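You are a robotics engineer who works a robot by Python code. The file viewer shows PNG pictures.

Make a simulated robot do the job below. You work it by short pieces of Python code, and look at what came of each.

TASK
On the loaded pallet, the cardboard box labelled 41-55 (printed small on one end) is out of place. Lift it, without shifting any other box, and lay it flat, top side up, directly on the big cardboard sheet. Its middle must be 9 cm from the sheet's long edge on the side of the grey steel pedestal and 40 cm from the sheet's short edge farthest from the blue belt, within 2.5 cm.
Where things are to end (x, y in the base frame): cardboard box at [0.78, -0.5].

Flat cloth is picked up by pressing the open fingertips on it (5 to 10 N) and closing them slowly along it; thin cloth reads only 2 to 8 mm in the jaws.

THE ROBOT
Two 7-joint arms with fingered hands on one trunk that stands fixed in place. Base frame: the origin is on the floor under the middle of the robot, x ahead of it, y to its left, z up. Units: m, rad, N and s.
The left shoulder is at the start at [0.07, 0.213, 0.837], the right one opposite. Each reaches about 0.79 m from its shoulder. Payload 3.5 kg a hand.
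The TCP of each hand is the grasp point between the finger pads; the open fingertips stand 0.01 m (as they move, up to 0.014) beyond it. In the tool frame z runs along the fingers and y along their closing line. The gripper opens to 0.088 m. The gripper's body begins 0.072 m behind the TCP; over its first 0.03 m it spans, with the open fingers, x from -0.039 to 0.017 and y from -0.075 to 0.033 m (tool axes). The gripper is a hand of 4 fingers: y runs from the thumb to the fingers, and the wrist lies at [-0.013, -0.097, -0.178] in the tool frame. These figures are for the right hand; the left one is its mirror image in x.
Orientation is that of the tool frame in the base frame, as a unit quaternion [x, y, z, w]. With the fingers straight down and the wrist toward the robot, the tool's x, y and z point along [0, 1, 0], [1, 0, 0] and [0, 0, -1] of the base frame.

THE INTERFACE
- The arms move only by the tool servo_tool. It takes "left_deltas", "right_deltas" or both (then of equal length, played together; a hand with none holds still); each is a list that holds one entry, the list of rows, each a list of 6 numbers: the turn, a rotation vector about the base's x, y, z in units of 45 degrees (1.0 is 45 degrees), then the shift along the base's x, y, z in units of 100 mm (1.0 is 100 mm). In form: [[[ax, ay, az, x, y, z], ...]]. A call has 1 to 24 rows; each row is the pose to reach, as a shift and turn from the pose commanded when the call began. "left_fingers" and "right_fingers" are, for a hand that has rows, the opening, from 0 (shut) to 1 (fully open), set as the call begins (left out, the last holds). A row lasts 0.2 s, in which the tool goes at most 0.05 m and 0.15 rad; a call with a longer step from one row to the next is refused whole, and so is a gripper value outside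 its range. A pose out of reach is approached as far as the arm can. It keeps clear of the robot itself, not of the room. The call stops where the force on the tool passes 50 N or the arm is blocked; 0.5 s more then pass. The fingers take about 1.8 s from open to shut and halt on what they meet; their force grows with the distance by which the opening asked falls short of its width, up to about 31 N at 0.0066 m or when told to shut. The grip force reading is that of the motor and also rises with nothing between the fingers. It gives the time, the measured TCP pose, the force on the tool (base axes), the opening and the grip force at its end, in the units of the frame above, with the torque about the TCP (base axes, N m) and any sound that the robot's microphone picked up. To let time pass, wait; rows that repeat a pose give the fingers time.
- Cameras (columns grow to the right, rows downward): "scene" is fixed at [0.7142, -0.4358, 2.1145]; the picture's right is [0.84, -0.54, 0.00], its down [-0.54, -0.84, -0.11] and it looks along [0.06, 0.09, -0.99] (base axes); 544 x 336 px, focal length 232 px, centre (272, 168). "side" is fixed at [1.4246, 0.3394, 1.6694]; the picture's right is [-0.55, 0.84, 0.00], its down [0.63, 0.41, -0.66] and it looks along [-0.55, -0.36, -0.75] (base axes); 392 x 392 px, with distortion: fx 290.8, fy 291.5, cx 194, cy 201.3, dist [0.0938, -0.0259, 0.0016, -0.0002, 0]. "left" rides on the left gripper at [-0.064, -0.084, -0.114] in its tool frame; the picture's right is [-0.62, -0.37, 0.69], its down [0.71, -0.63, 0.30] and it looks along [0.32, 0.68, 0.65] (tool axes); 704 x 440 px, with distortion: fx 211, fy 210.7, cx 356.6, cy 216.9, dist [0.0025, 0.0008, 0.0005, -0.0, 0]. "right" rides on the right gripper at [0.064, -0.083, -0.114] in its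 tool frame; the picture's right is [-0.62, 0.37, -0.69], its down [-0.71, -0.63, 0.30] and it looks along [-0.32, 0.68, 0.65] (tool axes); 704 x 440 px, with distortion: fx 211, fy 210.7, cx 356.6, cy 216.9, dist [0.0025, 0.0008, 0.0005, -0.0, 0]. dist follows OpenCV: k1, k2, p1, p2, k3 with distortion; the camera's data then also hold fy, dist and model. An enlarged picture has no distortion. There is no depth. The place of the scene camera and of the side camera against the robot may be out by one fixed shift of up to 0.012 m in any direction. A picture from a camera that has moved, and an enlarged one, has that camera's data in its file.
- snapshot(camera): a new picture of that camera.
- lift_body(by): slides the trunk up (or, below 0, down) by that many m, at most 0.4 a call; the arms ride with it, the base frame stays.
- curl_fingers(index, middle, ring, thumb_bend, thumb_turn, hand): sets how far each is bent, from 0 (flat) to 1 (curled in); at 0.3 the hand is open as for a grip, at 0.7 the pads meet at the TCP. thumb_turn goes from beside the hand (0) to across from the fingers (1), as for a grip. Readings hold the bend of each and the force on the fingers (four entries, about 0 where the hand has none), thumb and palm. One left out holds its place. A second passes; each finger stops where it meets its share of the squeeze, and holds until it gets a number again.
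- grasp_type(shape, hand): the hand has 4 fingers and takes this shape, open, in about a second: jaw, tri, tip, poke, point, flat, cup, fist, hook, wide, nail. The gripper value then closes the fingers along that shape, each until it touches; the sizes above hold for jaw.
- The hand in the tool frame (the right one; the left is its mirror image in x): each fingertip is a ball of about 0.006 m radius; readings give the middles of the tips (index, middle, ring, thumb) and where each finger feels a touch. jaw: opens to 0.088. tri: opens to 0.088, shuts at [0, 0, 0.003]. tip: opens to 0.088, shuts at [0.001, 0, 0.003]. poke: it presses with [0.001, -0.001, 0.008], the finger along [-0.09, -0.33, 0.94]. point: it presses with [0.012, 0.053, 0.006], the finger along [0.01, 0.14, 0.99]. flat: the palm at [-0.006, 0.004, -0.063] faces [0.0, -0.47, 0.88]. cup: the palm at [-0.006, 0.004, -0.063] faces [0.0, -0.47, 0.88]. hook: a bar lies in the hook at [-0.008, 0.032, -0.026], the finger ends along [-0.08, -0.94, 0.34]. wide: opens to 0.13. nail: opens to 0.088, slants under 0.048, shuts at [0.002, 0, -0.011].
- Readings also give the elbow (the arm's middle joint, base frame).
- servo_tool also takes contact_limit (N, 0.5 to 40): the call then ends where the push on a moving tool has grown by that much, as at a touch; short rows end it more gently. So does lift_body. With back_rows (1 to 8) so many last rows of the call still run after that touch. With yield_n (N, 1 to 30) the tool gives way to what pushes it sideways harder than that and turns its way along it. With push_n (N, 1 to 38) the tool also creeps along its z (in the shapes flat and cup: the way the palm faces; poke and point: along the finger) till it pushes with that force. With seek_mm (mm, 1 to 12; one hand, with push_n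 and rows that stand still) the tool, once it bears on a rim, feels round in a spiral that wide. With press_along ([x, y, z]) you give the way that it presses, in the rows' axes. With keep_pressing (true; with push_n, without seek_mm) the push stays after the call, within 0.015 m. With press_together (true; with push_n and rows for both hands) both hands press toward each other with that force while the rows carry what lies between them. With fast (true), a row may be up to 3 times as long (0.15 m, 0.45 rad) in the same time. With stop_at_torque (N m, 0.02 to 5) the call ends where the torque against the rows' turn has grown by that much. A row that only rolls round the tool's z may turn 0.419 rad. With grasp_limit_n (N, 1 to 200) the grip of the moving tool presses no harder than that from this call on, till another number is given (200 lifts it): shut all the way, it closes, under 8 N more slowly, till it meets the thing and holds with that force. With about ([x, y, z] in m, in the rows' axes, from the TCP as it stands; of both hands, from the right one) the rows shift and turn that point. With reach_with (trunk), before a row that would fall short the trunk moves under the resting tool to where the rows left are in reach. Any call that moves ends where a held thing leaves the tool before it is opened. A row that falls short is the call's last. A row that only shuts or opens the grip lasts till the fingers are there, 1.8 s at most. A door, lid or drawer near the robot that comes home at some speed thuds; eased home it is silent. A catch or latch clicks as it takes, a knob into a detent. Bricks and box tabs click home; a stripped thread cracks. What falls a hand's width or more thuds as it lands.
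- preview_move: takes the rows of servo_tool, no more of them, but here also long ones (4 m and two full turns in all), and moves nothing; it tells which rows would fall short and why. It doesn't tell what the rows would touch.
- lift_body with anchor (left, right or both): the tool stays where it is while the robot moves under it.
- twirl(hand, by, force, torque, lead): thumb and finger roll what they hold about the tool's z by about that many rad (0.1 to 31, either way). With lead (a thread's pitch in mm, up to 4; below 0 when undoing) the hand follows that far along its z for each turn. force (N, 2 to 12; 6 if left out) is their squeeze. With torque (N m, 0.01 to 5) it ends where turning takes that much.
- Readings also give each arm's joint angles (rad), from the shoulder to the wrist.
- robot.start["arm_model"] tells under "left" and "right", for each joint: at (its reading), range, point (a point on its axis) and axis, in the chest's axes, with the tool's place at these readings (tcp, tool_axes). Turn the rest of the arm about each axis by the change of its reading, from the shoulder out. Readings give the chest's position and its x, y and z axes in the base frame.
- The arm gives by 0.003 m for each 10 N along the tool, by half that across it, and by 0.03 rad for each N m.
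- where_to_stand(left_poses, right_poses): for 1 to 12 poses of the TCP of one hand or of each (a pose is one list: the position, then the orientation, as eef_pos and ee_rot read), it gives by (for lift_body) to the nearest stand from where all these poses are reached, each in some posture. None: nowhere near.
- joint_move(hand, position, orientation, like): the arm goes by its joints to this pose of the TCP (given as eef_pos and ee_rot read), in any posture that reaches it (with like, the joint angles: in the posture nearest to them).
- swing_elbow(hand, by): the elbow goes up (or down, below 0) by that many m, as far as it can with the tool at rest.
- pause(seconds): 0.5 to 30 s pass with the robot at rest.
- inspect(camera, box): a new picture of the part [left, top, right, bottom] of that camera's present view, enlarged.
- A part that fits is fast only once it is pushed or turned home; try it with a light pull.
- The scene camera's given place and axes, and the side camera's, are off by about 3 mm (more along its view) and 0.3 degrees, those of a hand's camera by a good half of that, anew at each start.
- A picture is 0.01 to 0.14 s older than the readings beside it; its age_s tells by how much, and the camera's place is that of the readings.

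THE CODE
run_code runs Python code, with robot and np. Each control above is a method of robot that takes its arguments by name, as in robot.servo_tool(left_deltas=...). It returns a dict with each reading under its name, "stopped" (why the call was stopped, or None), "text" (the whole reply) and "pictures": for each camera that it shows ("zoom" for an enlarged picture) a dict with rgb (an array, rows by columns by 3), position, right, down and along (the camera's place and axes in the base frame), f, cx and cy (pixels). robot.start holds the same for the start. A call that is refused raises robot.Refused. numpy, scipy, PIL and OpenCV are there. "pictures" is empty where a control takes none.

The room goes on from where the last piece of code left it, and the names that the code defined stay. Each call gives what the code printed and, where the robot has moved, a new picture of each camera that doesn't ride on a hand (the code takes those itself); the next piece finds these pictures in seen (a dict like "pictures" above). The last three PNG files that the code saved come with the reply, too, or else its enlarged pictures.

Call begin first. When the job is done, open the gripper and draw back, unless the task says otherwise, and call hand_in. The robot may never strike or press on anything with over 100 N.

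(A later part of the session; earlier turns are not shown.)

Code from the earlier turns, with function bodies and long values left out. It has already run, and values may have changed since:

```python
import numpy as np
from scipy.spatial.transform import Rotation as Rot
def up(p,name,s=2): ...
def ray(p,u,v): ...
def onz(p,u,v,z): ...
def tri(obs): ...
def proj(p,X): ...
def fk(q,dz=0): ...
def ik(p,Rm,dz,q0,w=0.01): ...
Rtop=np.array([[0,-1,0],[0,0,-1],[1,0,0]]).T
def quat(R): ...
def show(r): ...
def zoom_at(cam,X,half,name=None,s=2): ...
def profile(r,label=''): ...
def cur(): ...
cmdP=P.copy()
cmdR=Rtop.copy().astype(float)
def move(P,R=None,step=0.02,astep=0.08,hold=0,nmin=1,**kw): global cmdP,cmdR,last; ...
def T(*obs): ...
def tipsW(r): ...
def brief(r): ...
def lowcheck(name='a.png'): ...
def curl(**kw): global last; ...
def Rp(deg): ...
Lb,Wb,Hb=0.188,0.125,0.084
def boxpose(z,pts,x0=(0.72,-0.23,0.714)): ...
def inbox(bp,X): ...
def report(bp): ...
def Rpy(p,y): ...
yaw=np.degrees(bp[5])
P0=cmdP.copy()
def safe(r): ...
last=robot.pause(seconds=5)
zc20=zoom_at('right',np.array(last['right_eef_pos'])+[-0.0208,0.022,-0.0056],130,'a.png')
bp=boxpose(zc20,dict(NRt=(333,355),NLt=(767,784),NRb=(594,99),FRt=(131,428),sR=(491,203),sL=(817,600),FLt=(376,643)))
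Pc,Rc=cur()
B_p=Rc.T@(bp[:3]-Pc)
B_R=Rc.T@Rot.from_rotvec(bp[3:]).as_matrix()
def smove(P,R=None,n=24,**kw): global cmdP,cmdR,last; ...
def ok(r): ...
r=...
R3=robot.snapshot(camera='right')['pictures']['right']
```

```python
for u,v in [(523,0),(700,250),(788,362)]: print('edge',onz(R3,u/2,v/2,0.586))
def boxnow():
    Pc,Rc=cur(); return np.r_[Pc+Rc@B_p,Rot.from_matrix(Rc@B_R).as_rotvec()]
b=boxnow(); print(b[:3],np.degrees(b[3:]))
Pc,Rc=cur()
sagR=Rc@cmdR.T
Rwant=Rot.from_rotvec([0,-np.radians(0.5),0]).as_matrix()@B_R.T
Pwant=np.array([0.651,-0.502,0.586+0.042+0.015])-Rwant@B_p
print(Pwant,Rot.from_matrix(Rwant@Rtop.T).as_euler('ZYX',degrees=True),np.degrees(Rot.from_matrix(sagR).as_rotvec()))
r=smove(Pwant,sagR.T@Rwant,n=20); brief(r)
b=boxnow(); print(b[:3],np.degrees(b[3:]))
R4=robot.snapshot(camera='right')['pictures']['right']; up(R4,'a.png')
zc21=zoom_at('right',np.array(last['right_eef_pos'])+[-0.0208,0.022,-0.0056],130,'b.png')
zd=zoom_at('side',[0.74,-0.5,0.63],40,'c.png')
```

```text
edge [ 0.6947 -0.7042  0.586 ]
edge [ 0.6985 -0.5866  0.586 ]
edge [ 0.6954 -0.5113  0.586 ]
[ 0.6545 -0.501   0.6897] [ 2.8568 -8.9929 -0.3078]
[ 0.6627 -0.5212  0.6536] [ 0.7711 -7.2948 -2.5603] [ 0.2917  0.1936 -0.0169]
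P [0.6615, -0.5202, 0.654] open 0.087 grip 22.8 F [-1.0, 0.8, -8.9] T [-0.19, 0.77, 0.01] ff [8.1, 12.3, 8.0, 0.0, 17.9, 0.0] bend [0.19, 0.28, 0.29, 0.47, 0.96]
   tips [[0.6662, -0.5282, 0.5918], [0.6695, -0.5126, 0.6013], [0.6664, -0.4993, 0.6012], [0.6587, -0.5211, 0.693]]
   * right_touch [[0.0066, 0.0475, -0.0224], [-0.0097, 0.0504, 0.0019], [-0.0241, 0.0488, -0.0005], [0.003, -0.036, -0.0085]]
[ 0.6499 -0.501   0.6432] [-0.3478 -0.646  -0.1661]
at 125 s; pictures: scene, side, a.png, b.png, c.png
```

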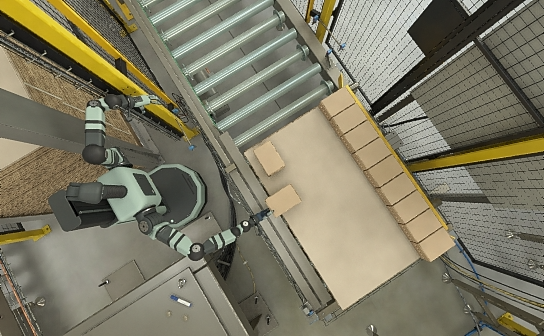

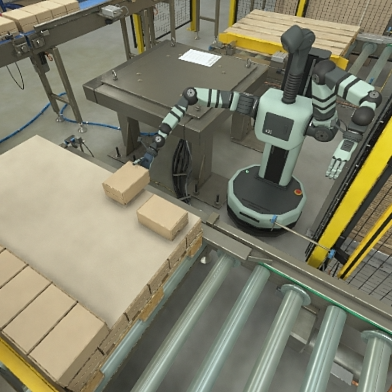

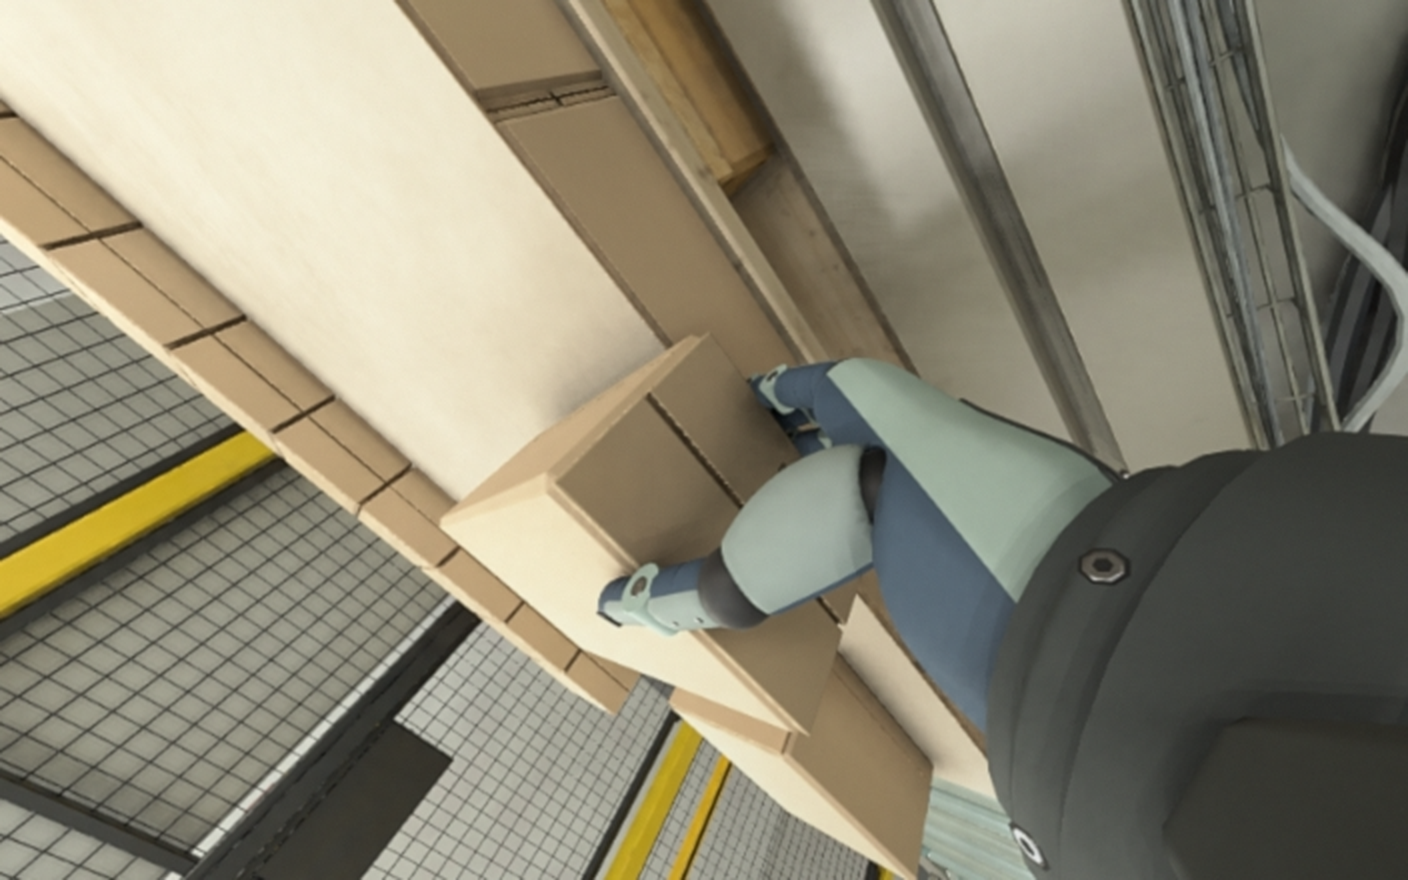

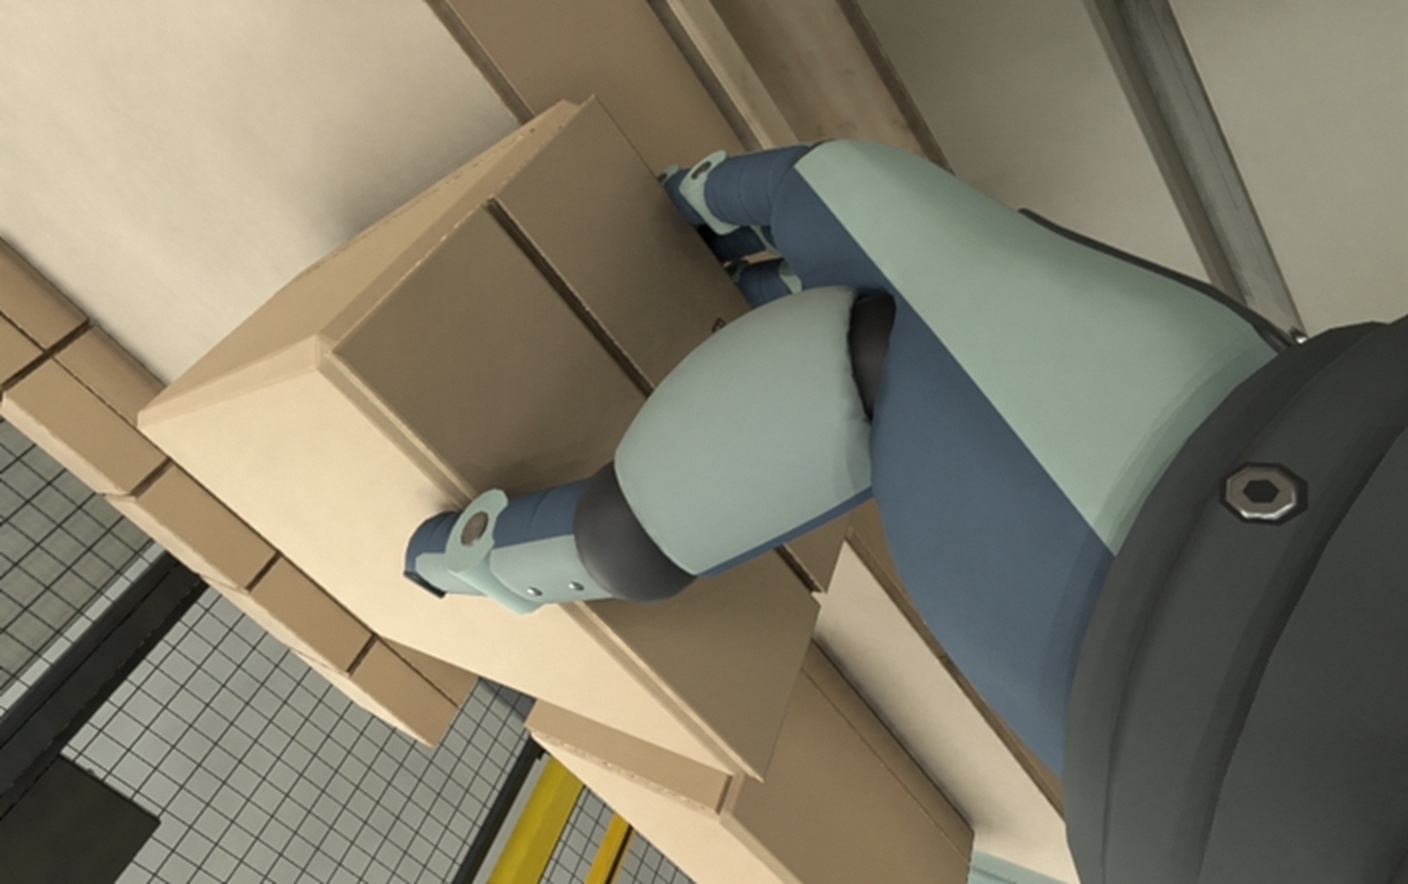

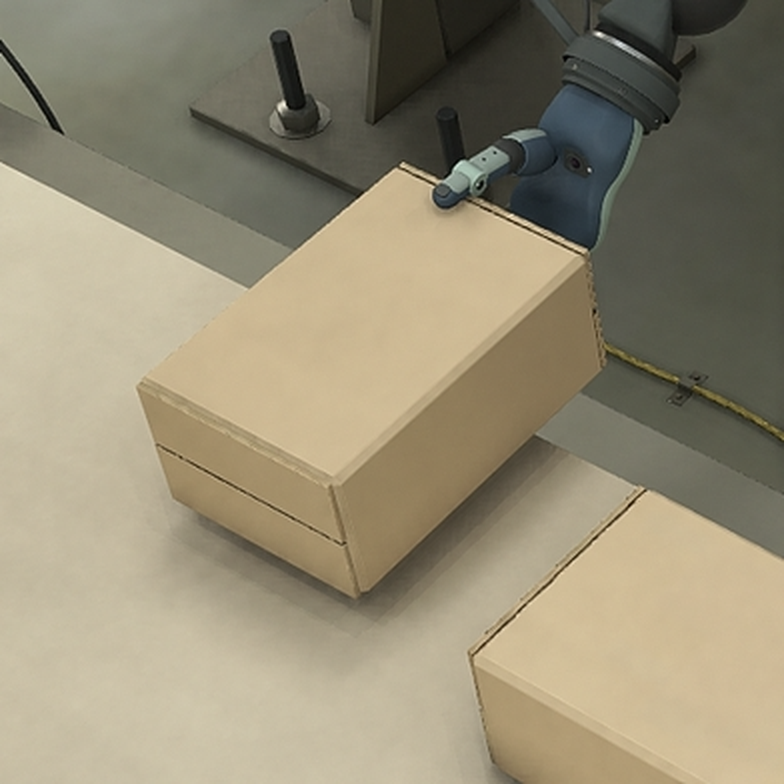

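```python
r=move(cmdP+[0.003,0,-0.009],step=0.002,hold=2); brief(r)
for i in range(8):
    if r['right_mean force'][2]>-1.5 or r['stopped']: break
    touching=r['right_mean force'][2]>-8.3
    Rn=Rot.from_rotvec([0,np.radians(0.7),0]).as_matrix()@cmdR if touching else cmdR
    r=move(cmdP+[0,0,-0.0025],Rn,step=0.002,hold=2); brief(r)
b=boxnow(); print(b[:3],np.degrees(b[3:]))
zc21=zoom_at('right',np.array(last['right_eef_pos'])+[-0.0208,0.022,-0.0056],130,'b.png')
zd=zoom_at('side',[0.74,-0.5,0.63],40,'c.png')
```

```text
P [0.665, -0.5195, 0.6451] open 0.087 grip 23.7 F [-0.04, -0.05, -9.22] T [-0.17, 0.75, 0.01] ff [8.4, 12.4, 7.9, 0.0, 18.0, 0.1] bend [0.19, 0.28, 0.29, 0.47, 0.96]
   tips [[0.6697, -0.5275, 0.5829], [0.6731, -0.5119, 0.5924], [0.67, -0.4986, 0.5923], [0.6622, -0.5204, 0.6841]]
   * right_touch [[0.0066, 0.0472, -0.0226], [-0.0099, 0.0496, 0.002], [-0.0246, 0.0495, -0.0014], [0.0026, -0.0358, -0.0088]]
P [0.6642, -0.521, 0.6415] open 0.087 grip 23.6 F [0.39, -0.14, -9.6] T [-0.17, 0.75, 0.01] ff [8.5, 12.3, 7.9, 0.0, 18.1, 0.1] bend [0.19, 0.28, 0.29, 0.47, 0.96]
   tips [[0.6688, -0.529, 0.5793], [0.6722, -0.5134, 0.5888], [0.6691, -0.5001, 0.5887], [0.6615, -0.5219, 0.6805]]
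   * right_touch [[0.0074, 0.0476, -0.0222], [-0.0105, 0.0498, 0.0019], [-0.0236, 0.0487, -0.0014], [0.0027, -0.0363, -0.0092]]
P [0.6662, -0.5204, 0.6418] open 0.087 grip 23.0 F [-0.58, 0.45, -9.41] T [-0.2, 0.79, 0.0] ff [8.5, 12.2, 7.9, 0.0, 17.9, 0.0] bend [0.19, 0.28, 0.29, 0.47, 0.96]
   tips [[0.6709, -0.5284, 0.5796], [0.6743, -0.5128, 0.5891], [0.6712, -0.4995, 0.589], [0.6634, -0.5213, 0.6808]]
   * right_touch [[0.0065, 0.0467, -0.022], [-0.0103, 0.05, 0.0019], [-0.0241, 0.0486, -0.0015], [0.0029, -0.0363, -0.0092]]
P [0.6654, -0.5199, 0.6382] open 0.087 grip 22.8 F [0.38, 0.22, -9.05] T [-0.14, 0.67, 0.01] ff [8.1, 12.0, 7.7, 0.0, 18.0, 0.1] bend [0.19, 0.28, 0.29, 0.47, 0.96]
   tips [[0.6704, -0.5279, 0.576], [0.6737, -0.5123, 0.5855], [0.6706, -0.499, 0.5854], [0.6624, -0.5208, 0.6771]]
   * right_touch [[0.0069, 0.0472, -0.0223], [-0.0101, 0.0499, 0.0018], [-0.0238, 0.0483, -0.0014], [0.0036, -0.0366, -0.0079]]
P [0.6645, -0.5202, 0.6365] open 0.087 grip 23.0 F [0.86, 0.0, -7.34] T [-0.17, 0.69, -0.01] ff [7.5, 11.5, 7.2, 0.1, 19.0, 0.0] bend [0.19, 0.29, 0.29, 0.47, 0.96]
   tips [[0.6695, -0.5282, 0.5743], [0.6728, -0.5126, 0.5838], [0.6697, -0.4993, 0.5837], [0.6601, -0.522, 0.6763]]
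   * right_touch [[0.0064, 0.0475, -0.0226], [-0.01, 0.0495, 0.002], [-0.0238, 0.048, -0.001], [0.0034, -0.0358, -0.0093]]
P [0.6665, -0.52, 0.6363] open 0.0866 grip 22.2 F [0.89, -0.23, -1.43] T [-0.16, 0.47, -0.01] ff [6.4, 10.3, 6.3, 0.0, 22.3, 0.0] bend [0.2, 0.29, 0.3, 0.47, 0.96]
   tips [[0.6712, -0.528, 0.5741], [0.6755, -0.512, 0.5848], [0.6716, -0.4981, 0.5845], [0.6632, -0.5225, 0.6756]]
   * right_touch [[0.0064, 0.0471, -0.0218], [-0.0102, 0.0491, 0.0016], [-0.0242, 0.0473, -0.0015], [0.0031, -0.0368, -0.0093]]
[ 0.6549 -0.5008  0.6255] [-0.3478 -0.646  -0.1661]
at 131 s; pictures: scene, side, b.png, c.png
```

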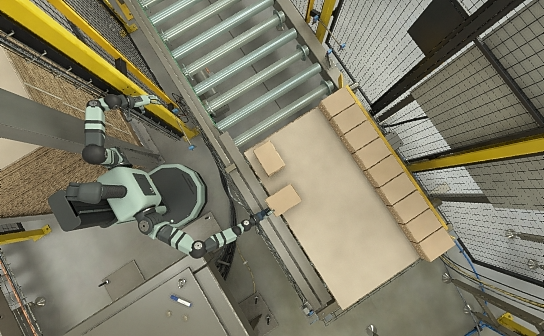

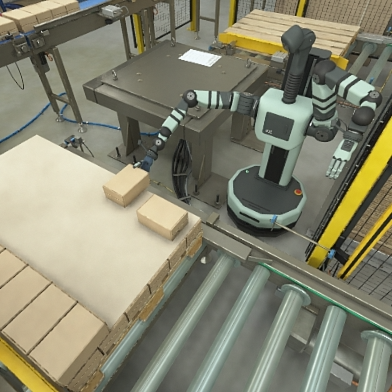

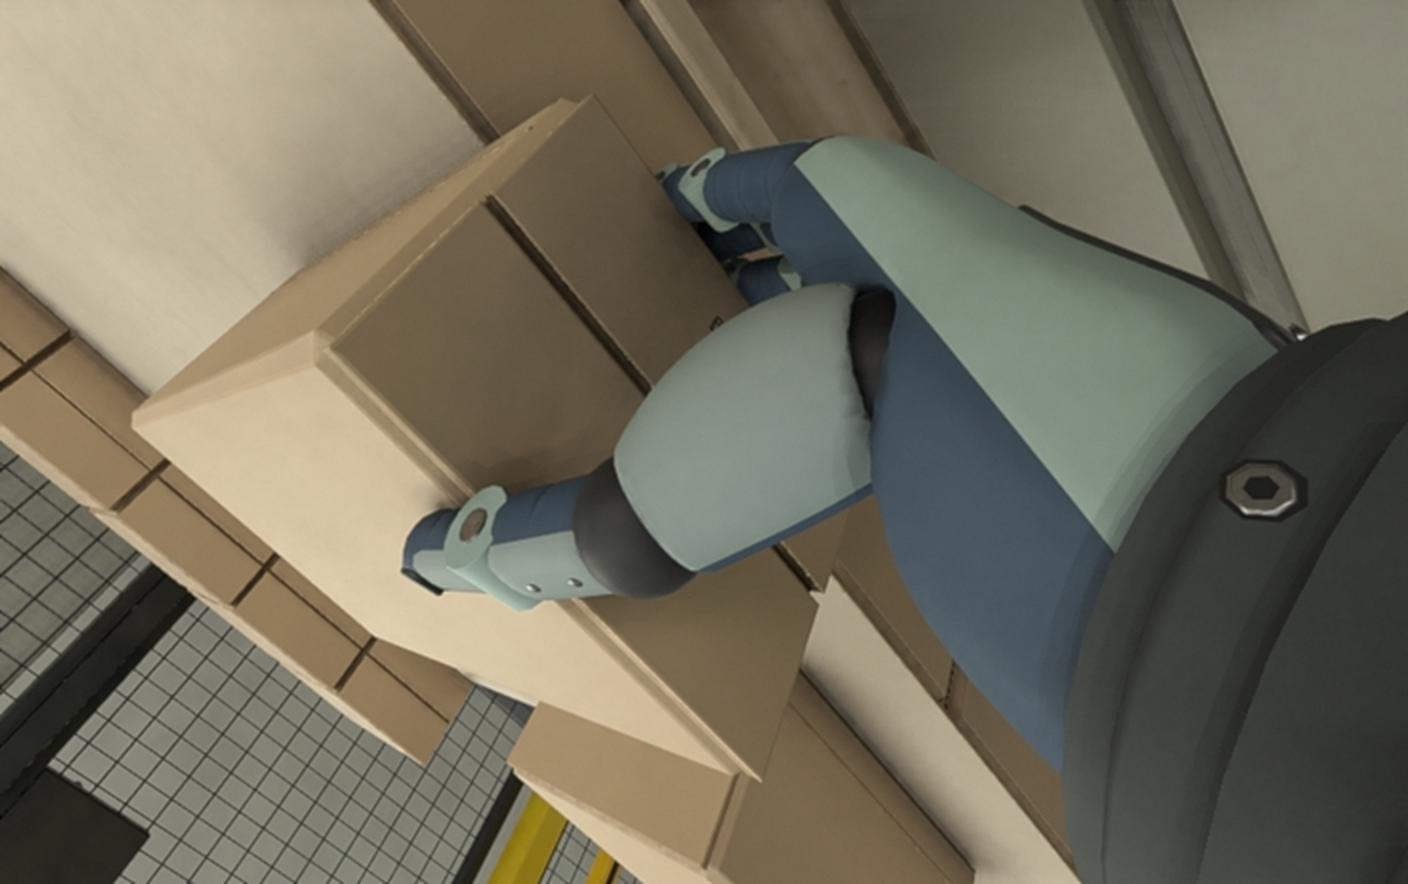

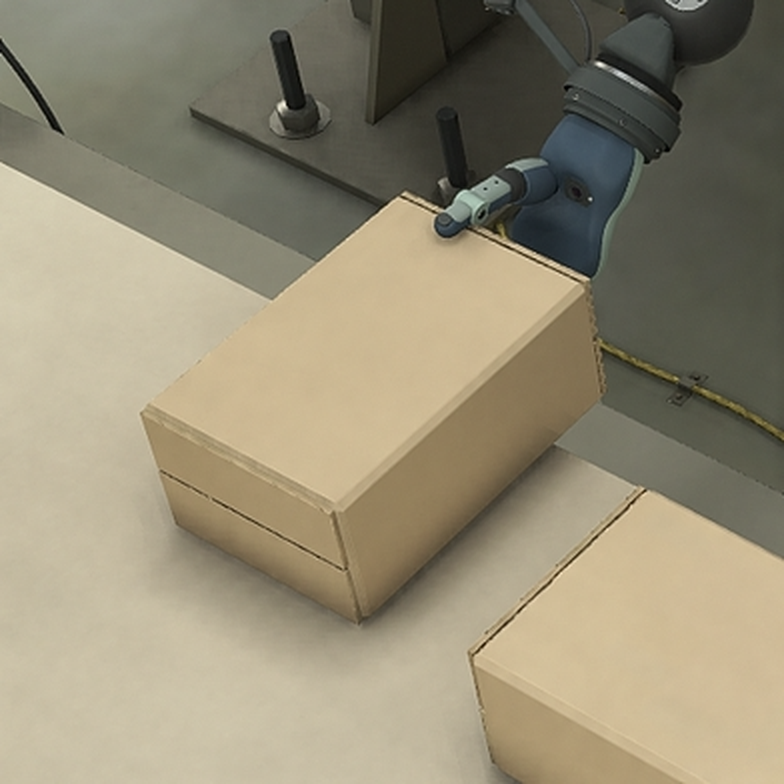

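```python
r=move(cmdP+[0,0,0.0005],Rot.from_rotvec([0,np.radians(1.0),0]).as_matrix()@cmdR,hold=2); brief(r)
r=curl(index=0.12,middle=0.2,ring=0.2,thumb_bend=0.15)
r=move(cmdP+[-0.05,0,0.001],step=0.005,hold=1); brief(r)
zc22=zoom_at('right',[0.67,-0.50,0.63],125,'b.png')
zd=zoom_at('side',[0.74,-0.5,0.63],40,'c.png')
```

```text
P [0.6662, -0.5198, 0.6363] open 0.0855 grip 19.9 F [1.83, -0.94, -0.58] T [-0.19, 0.14, -0.05] ff [2.2, 10.9, 6.9, 0.2, 19.9, 0.0] bend [0.21, 0.29, 0.3, 0.47, 0.96]
   tips [[0.6703, -0.5309, 0.5761], [0.6745, -0.5119, 0.5847], [0.6706, -0.4979, 0.5844], [0.6635, -0.5223, 0.6756]]
   * right_touch [[0.0083, 0.0468, -0.0209], [-0.01, 0.0488, 0.0024], [-0.0249, 0.0483, -0.0008], [0.0027, -0.0374, -0.0099]]
P [0.6655, -0.5203, 0.6325] open 0.116 grip 0.1 F [0.32, -0.27, 0.02] T [-0.01, 0.0, -0.03] ff [0.0, 0.0, 0.1, 0.1, 0.0, 0.0] bend [0.11, 0.2, 0.19, 0.15, 0.99]
   tips [[0.6632, -0.5318, 0.5628], [0.6721, -0.5149, 0.5691], [0.6675, -0.4984, 0.5684], [0.6566, -0.5155, 0.691]]
   tool tips [[0.008, 0.0695, -0.0098], [-0.0086, 0.0634, -0.0001], [-0.0251, 0.0628, -0.0046], [-0.0019, -0.0593, -0.0026]]
P [0.6156, -0.52, 0.6333] open 0.116 grip 0.0 F [-0.3, 0.2, -0.4] T [0.01, -0.02, -0.02] ff [0.0, 0.0, 0.1, 0.0, 0.1, 0.0] bend [0.11, 0.2, 0.19, 0.14, 0.99]
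   tips [[0.6133, -0.5316, 0.5637], [0.6222, -0.5146, 0.5699], [0.6176, -0.4982, 0.5692], [0.6067, -0.5151, 0.6918]]
at 136 s; pictures: scene, side, b.png, c.png
```

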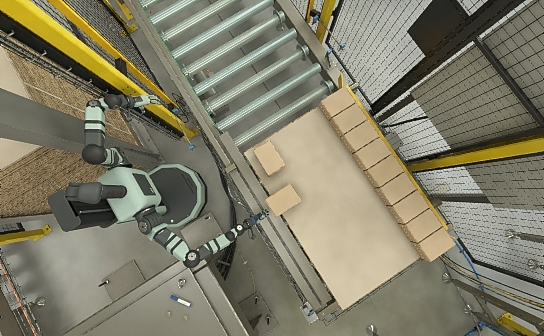

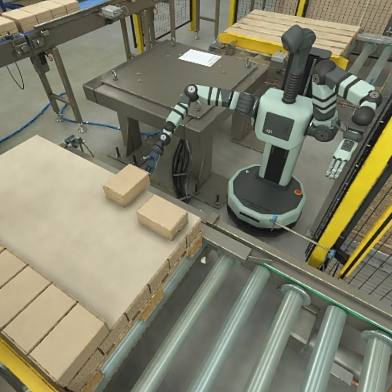

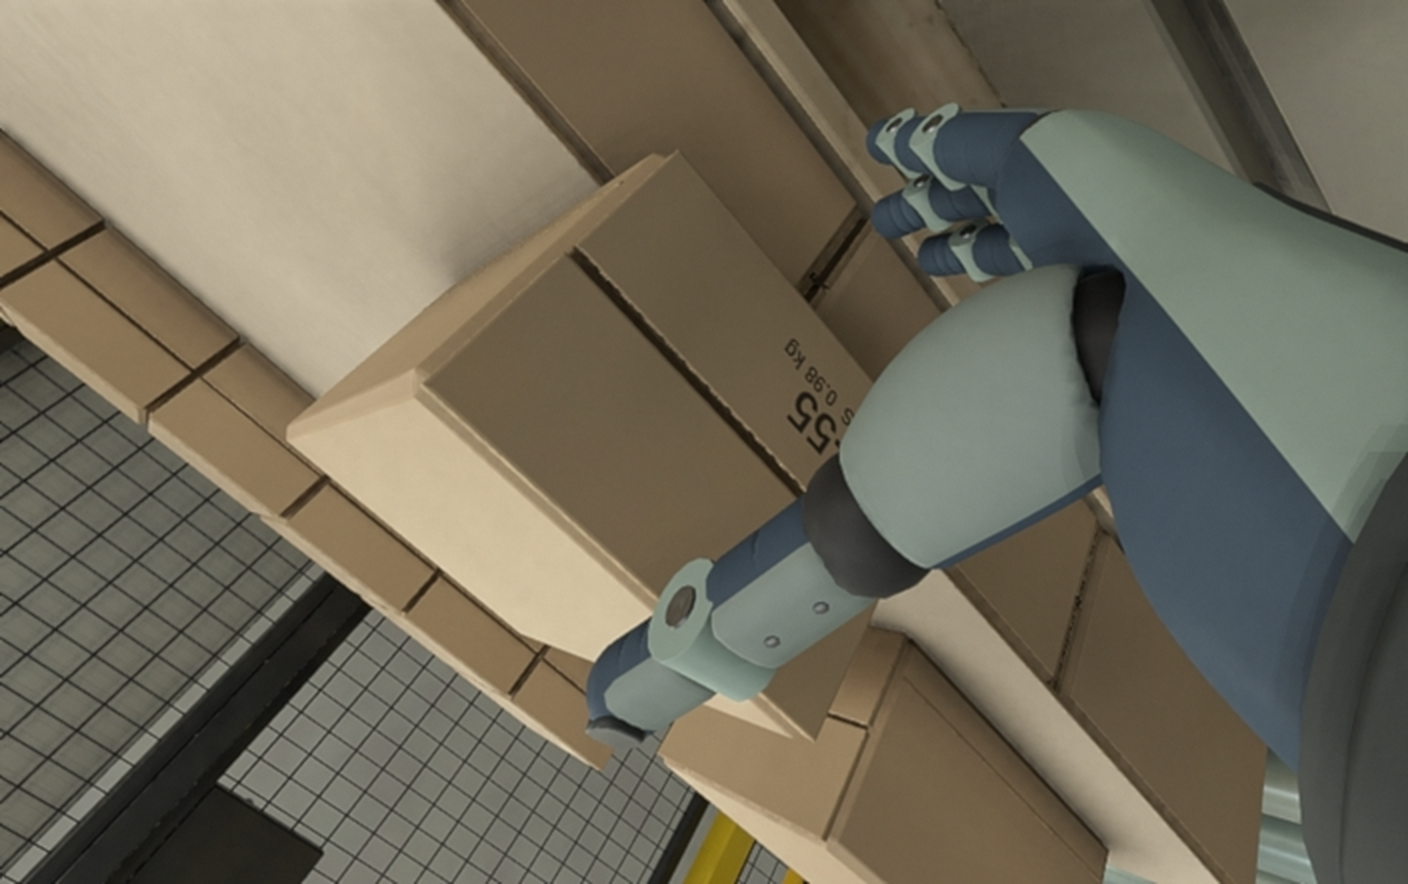

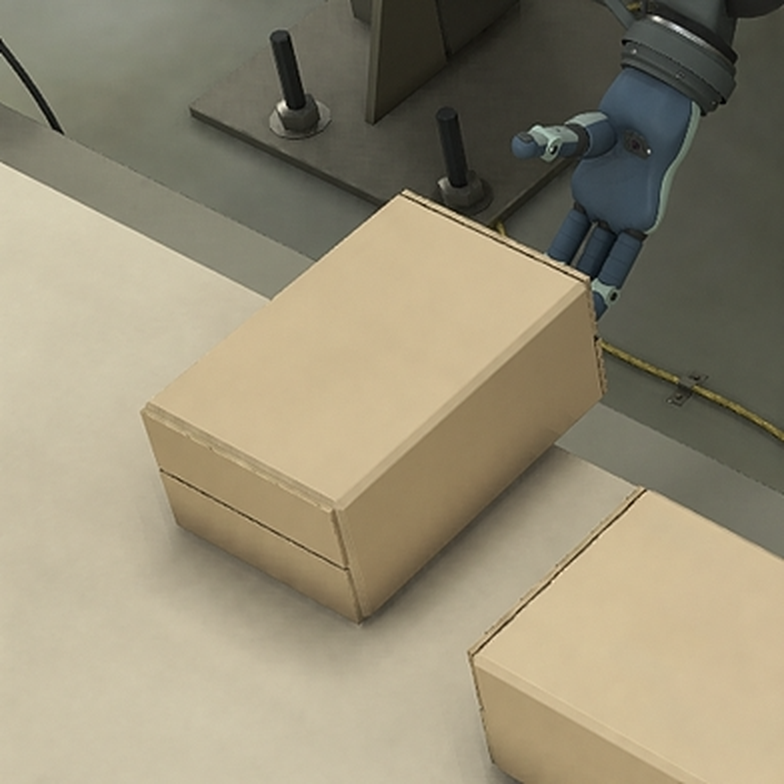

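```python
bp=boxpose(zc22,dict(NRt=(425,383),NLt=(813,740),NRb=(678,149),FRt=(287,435),sR=(575,249),FLt=(522,636)),x0=(0.65,-0.5,0.63)); report(bp)
r=move([0.615,bp[1]-0.004,0.628],Rp(1),step=0.005,astep=0.04,hold=1)
last=robot.grasp_type(shape='jaw',hand='right')
r=move(cmdP,hold=5,right_fingers=0.3); brief(r); print(r['right_fingertips'])
r=move([0.655,cmdP[1],0.628],step=0.003,contact_limit=2); brief(r)
zc23=zoom_at('right',[0.67,-0.50,0.63],125,'b.png')
zd=zoom_at('side',[0.74,-0.5,0.63],40,'c.png')
```

```text
face centre [ 0.6525 -0.5018  0.6285] rot deg [ 0.1 -0.4  0. ] rms 1.2
tips in box [[-0.0397, -0.0299, -0.0645], [-0.0307, -0.0129, -0.0584], [-0.0353, 0.0035, -0.0591], [-0.0454, -0.0132, 0.0637]]
NRb [ 0.6529 -0.5642  0.5864]
NLb [ 0.6528 -0.4392  0.5866]
FRb [ 0.8409 -0.564   0.5878]
FLb [ 0.8408 -0.439   0.588 ] centre [ 0.7465 -0.5017  0.6292]
P [0.6149, -0.5047, 0.6291] open 0.0276 grip 0.1 F [-0.09, 0.11, 0.06] T [0.02, -0.01, 0.0] ff [0.0, 0.0, 0.1, 0.0, 0.0, 0.0] bend [0.58, 0.58, 0.58, 0.57, 1.0]
   tips [[0.6179, -0.5099, 0.6095], [0.6185, -0.4957, 0.6112], [0.6154, -0.4819, 0.6095], [0.6168, -0.5049, 0.6495]]
[[0.0053, 0.0196, 0.0026], [-0.0089, 0.018, 0.0032], [-0.0227, 0.0197, 0.0002], [0.0001, -0.0204, 0.0023]]
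STOPPED stopped in row 10 (right hand): the force on the tool changed by as much as was asked; the commanded pose now lies on the row's line, as far along as the tool got
P [0.6397, -0.505, 0.628] open 0.028 grip 0.0 F [-1.3, 0.1, 0.6] T [-0.03, 0.05, 0.02] ff [1.3, 0.1, 0.1, 0.0, 0.1, 0.1] bend [0.58, 0.58, 0.58, 0.57, 1.0]
   tips [[0.6427, -0.5102, 0.6084], [0.6432, -0.496, 0.6101], [0.6402, -0.4822, 0.6084], [0.6416, -0.5052, 0.6484]]
   * right_touch [[0.0085, 0.0199, 0.0098], None, None, None]
   * stopped in row 10 (right hand) the force on the tool changed by as much as was asked; the commanded pose now lies on the row's line, as far along as the tool got
at 144 s; pictures: scene, side, b.png, c.png
```

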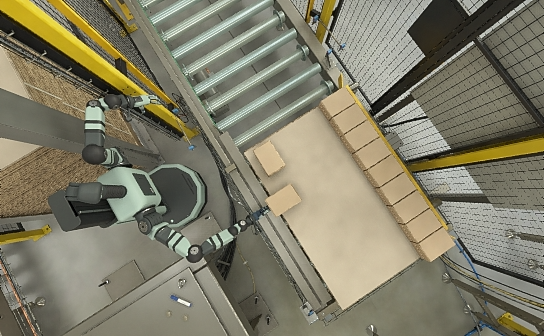

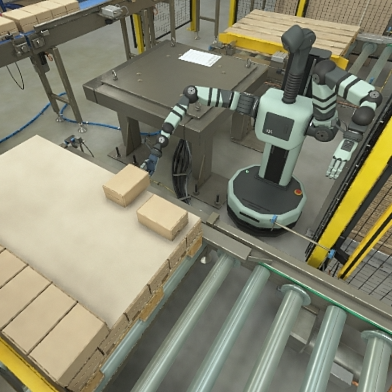

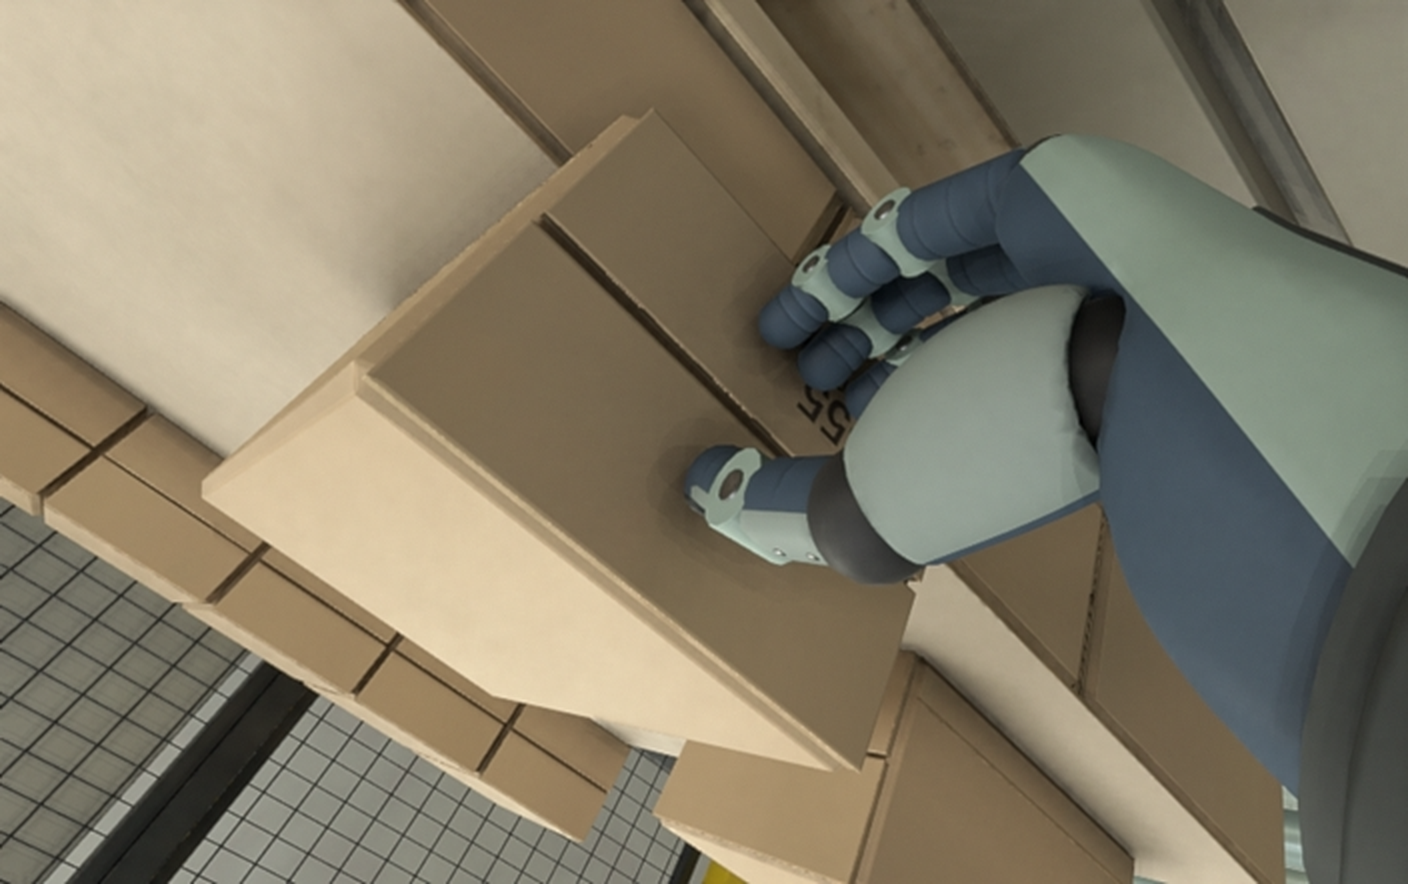

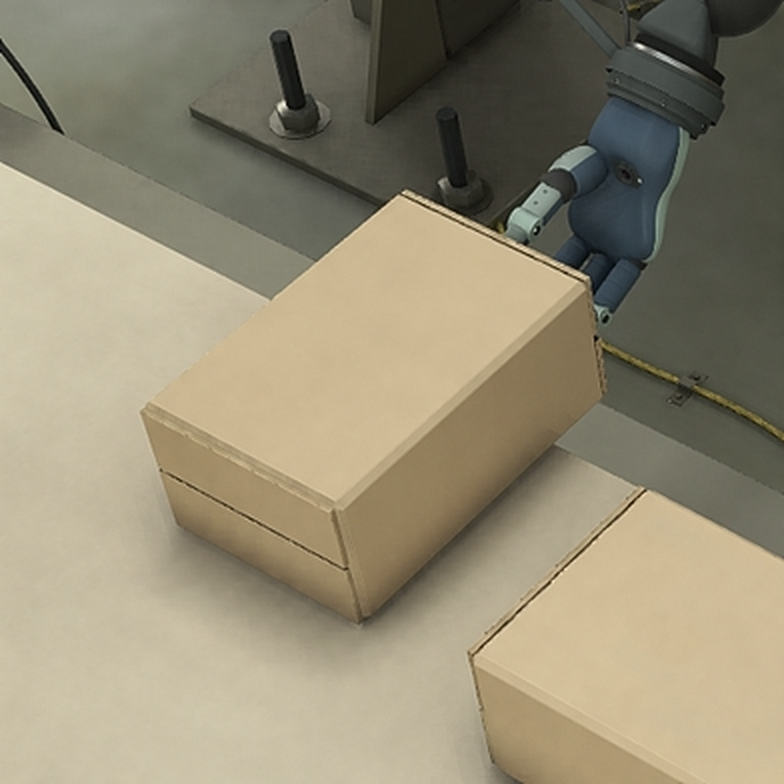

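```python
r=move([0.661,-0.5045,0.628],step=0.002,hold=1,contact_limit=15); brief(r)
zc23=zoom_at('right',[0.69,-0.50,0.63],125,'b.png')
zd=zoom_at('side',[0.74,-0.5,0.63],40,'c.png')
lowcheck(None)
```

```text
P [0.6573, -0.5059, 0.6271] open 0.0281 grip 0.1 F [-5.1, -2.0, 1.6] T [-0.04, 0.09, -0.05] ff [4.9, 0.5, 0.0, 0.0, 0.1, 0.0] bend [0.58, 0.59, 0.58, 0.57, 1.0]
   tips [[0.6602, -0.5111, 0.6075], [0.6608, -0.4969, 0.6092], [0.6578, -0.4831, 0.6075], [0.6593, -0.5061, 0.6475]]
   * right_touch [[0.0083, 0.0202, 0.0098], [-0.0124, 0.0173, 0.0089], None, None]
label56 -3.1 2.7 0.888 shift [ 0.0045 -0.0007  0.    ]
layer 0.17 0.36 0.936 shift [0.0003 0.0004 0.    ]
at 146 s; pictures: scene, side, b.png, c.png
```

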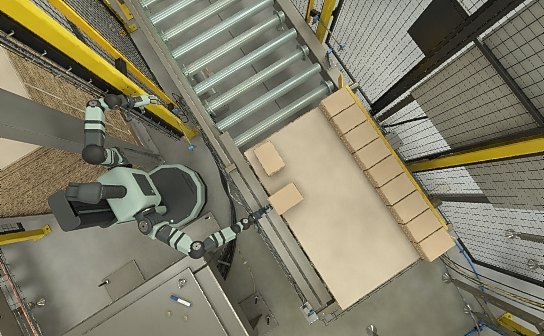

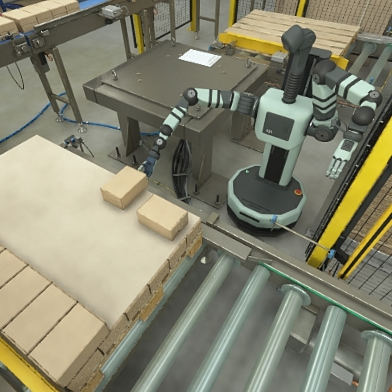

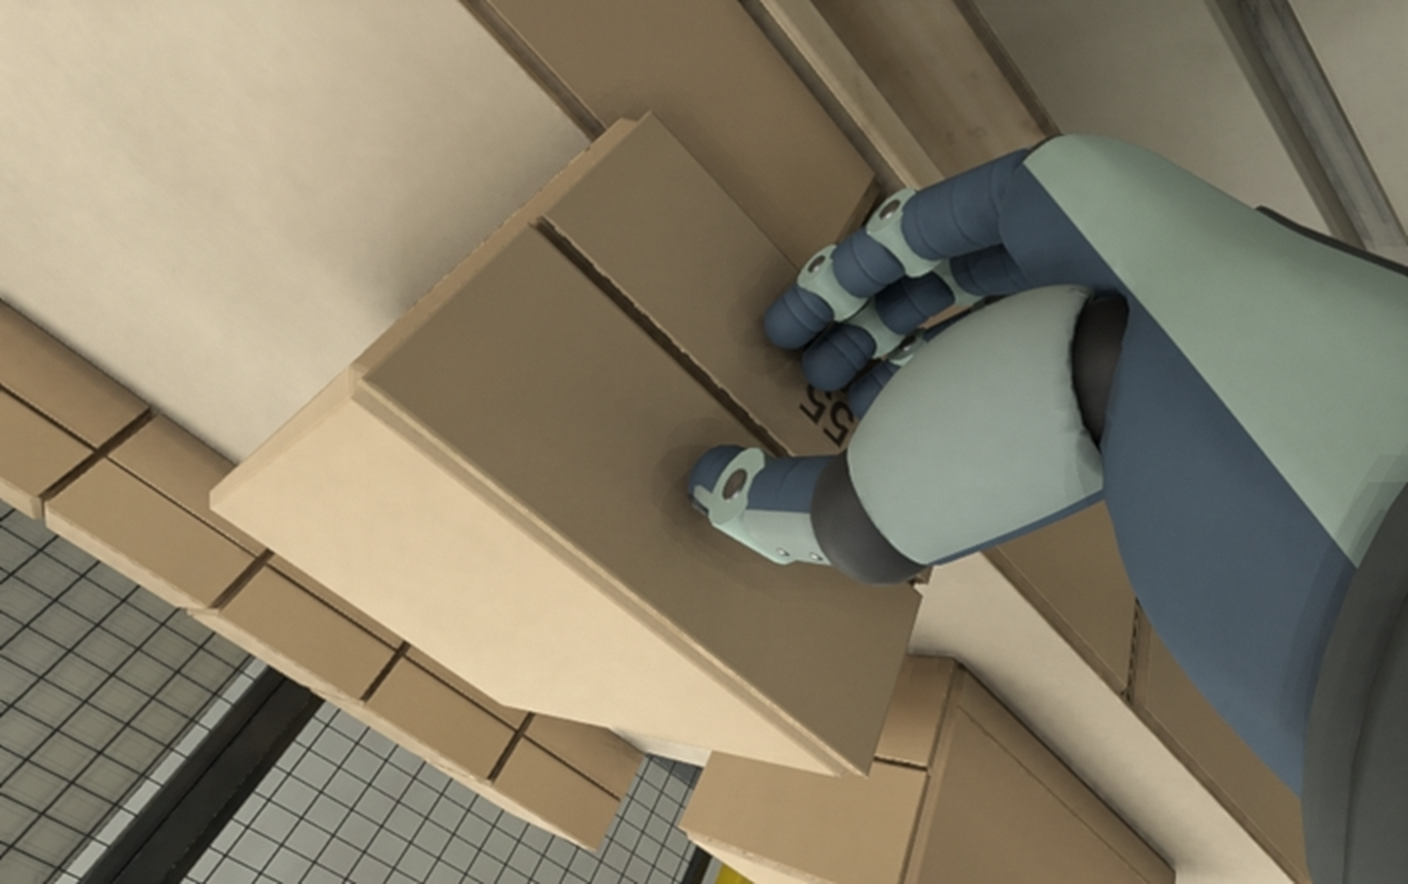

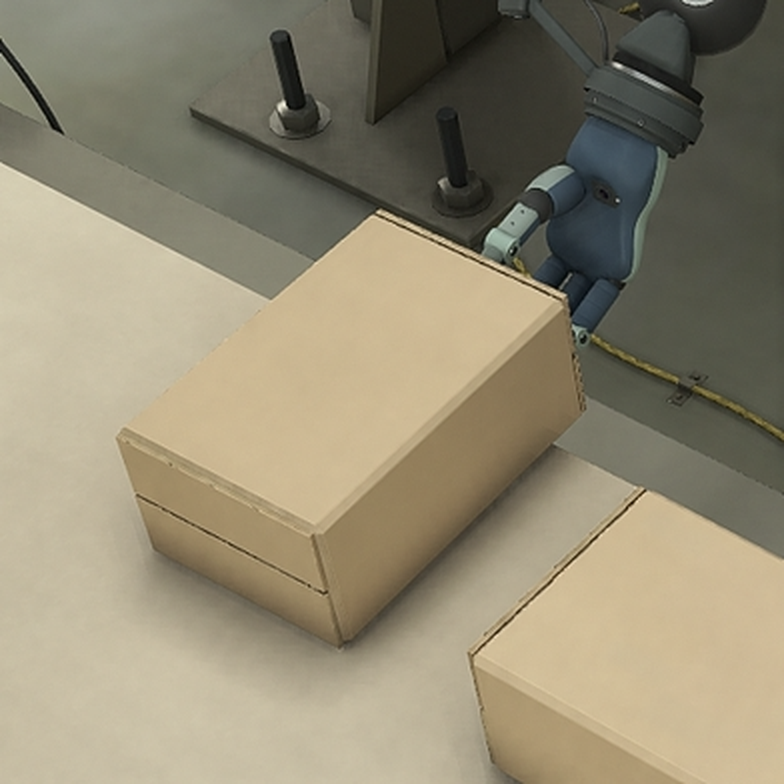

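```python
bp=boxpose(zc23,dict(NRt=(365,380),NLt=(868,777),NRb=(650,111),FRt=(210,497),sR=(537,220),FLt=(503,704),sL=(921,588)),x0=(0.65,-0.5,0.63)); report(bp)
rem=0.785-(bp[0]+Lb/2); print('remaining',rem)
r=move(cmdP+[min(rem,0.023),0,0],step=0.002,hold=1,contact_limit=15); brief(r)
r=move(cmdP+[-0.03,0,0],step=0.006); brief(r)
r=move([0.60,-0.505,0.70],step=0.015,hold=1); brief(r)
zs3=robot.inspect(camera='scene',box=[235,130,335,230])['pictures']['zoom']; up(zs3,'a.png',3)
zc24=zoom_at('right',[0.74,-0.50,0.63],110,'b.png')
zd=zoom_at('side',[0.76,-0.38,0.63],65,'c.png',3)
```

```text
face centre [ 0.6709 -0.5016  0.6298] rot deg [-0.1 -0.2  0.8] rms 2.0
tips in box [[-0.0109, -0.0093, -0.0222], [-0.0101, 0.0049, -0.0206], [-0.0129, 0.0187, -0.0222], [-0.0116, -0.0043, 0.0178]]
NRb [ 0.6719 -0.5642  0.5879]
NLb [ 0.6702 -0.4392  0.5877]
FRb [ 0.8599 -0.5616  0.5885]
FLb [ 0.8582 -0.4366  0.5883] centre [ 0.7649 -0.5003  0.6301]
remaining 0.020092431916179043
P [0.678, -0.5046, 0.6269] open 0.027 grip 0.0 F [-5.7, -0.9, 0.0] T [0.02, 0.08, 0.05] ff [0.8, 3.7, 0.1, 0.1, 0.1, 0.0] bend [0.58, 0.58, 0.58, 0.57, 1.0]
   tips [[0.6832, -0.5097, 0.6081], [0.6815, -0.4958, 0.6068], [0.6785, -0.4818, 0.6073], [0.68, -0.5048, 0.6473]]
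   * right_touch [[0.008, 0.0201, 0.0099], [-0.011, 0.0175, 0.0102], None, None]
P [0.6501, -0.5059, 0.6292] open 0.0273 grip 0.0 F [0.5, -0.6, 0.1] T [0.01, -0.03, -0.01] ff [0.0, 0.0, 0.1, 0.1, 0.0, 0.0] bend [0.58, 0.58, 0.58, 0.57, 1.0]
   tips [[0.6554, -0.511, 0.6105], [0.6536, -0.4947, 0.6105], [0.6507, -0.4831, 0.6096], [0.652, -0.5061, 0.6496]]
P [0.5991, -0.5051, 0.6999] open 0.0273 grip 0.1 F [0.5, 0.0, 1.7] T [0.04, 0.0, -0.01] ff [0.0, 0.0, 0.0, 0.0, 0.0, 0.0] bend [0.58, 0.58, 0.58, 0.57, 1.0]
   tips [[0.6044, -0.5102, 0.6812], [0.6026, -0.4939, 0.6812], [0.5997, -0.4823, 0.6803], [0.601, -0.5053, 0.7203]]
at 153 s; pictures: scene, side, a.png, b.png, c.png
```

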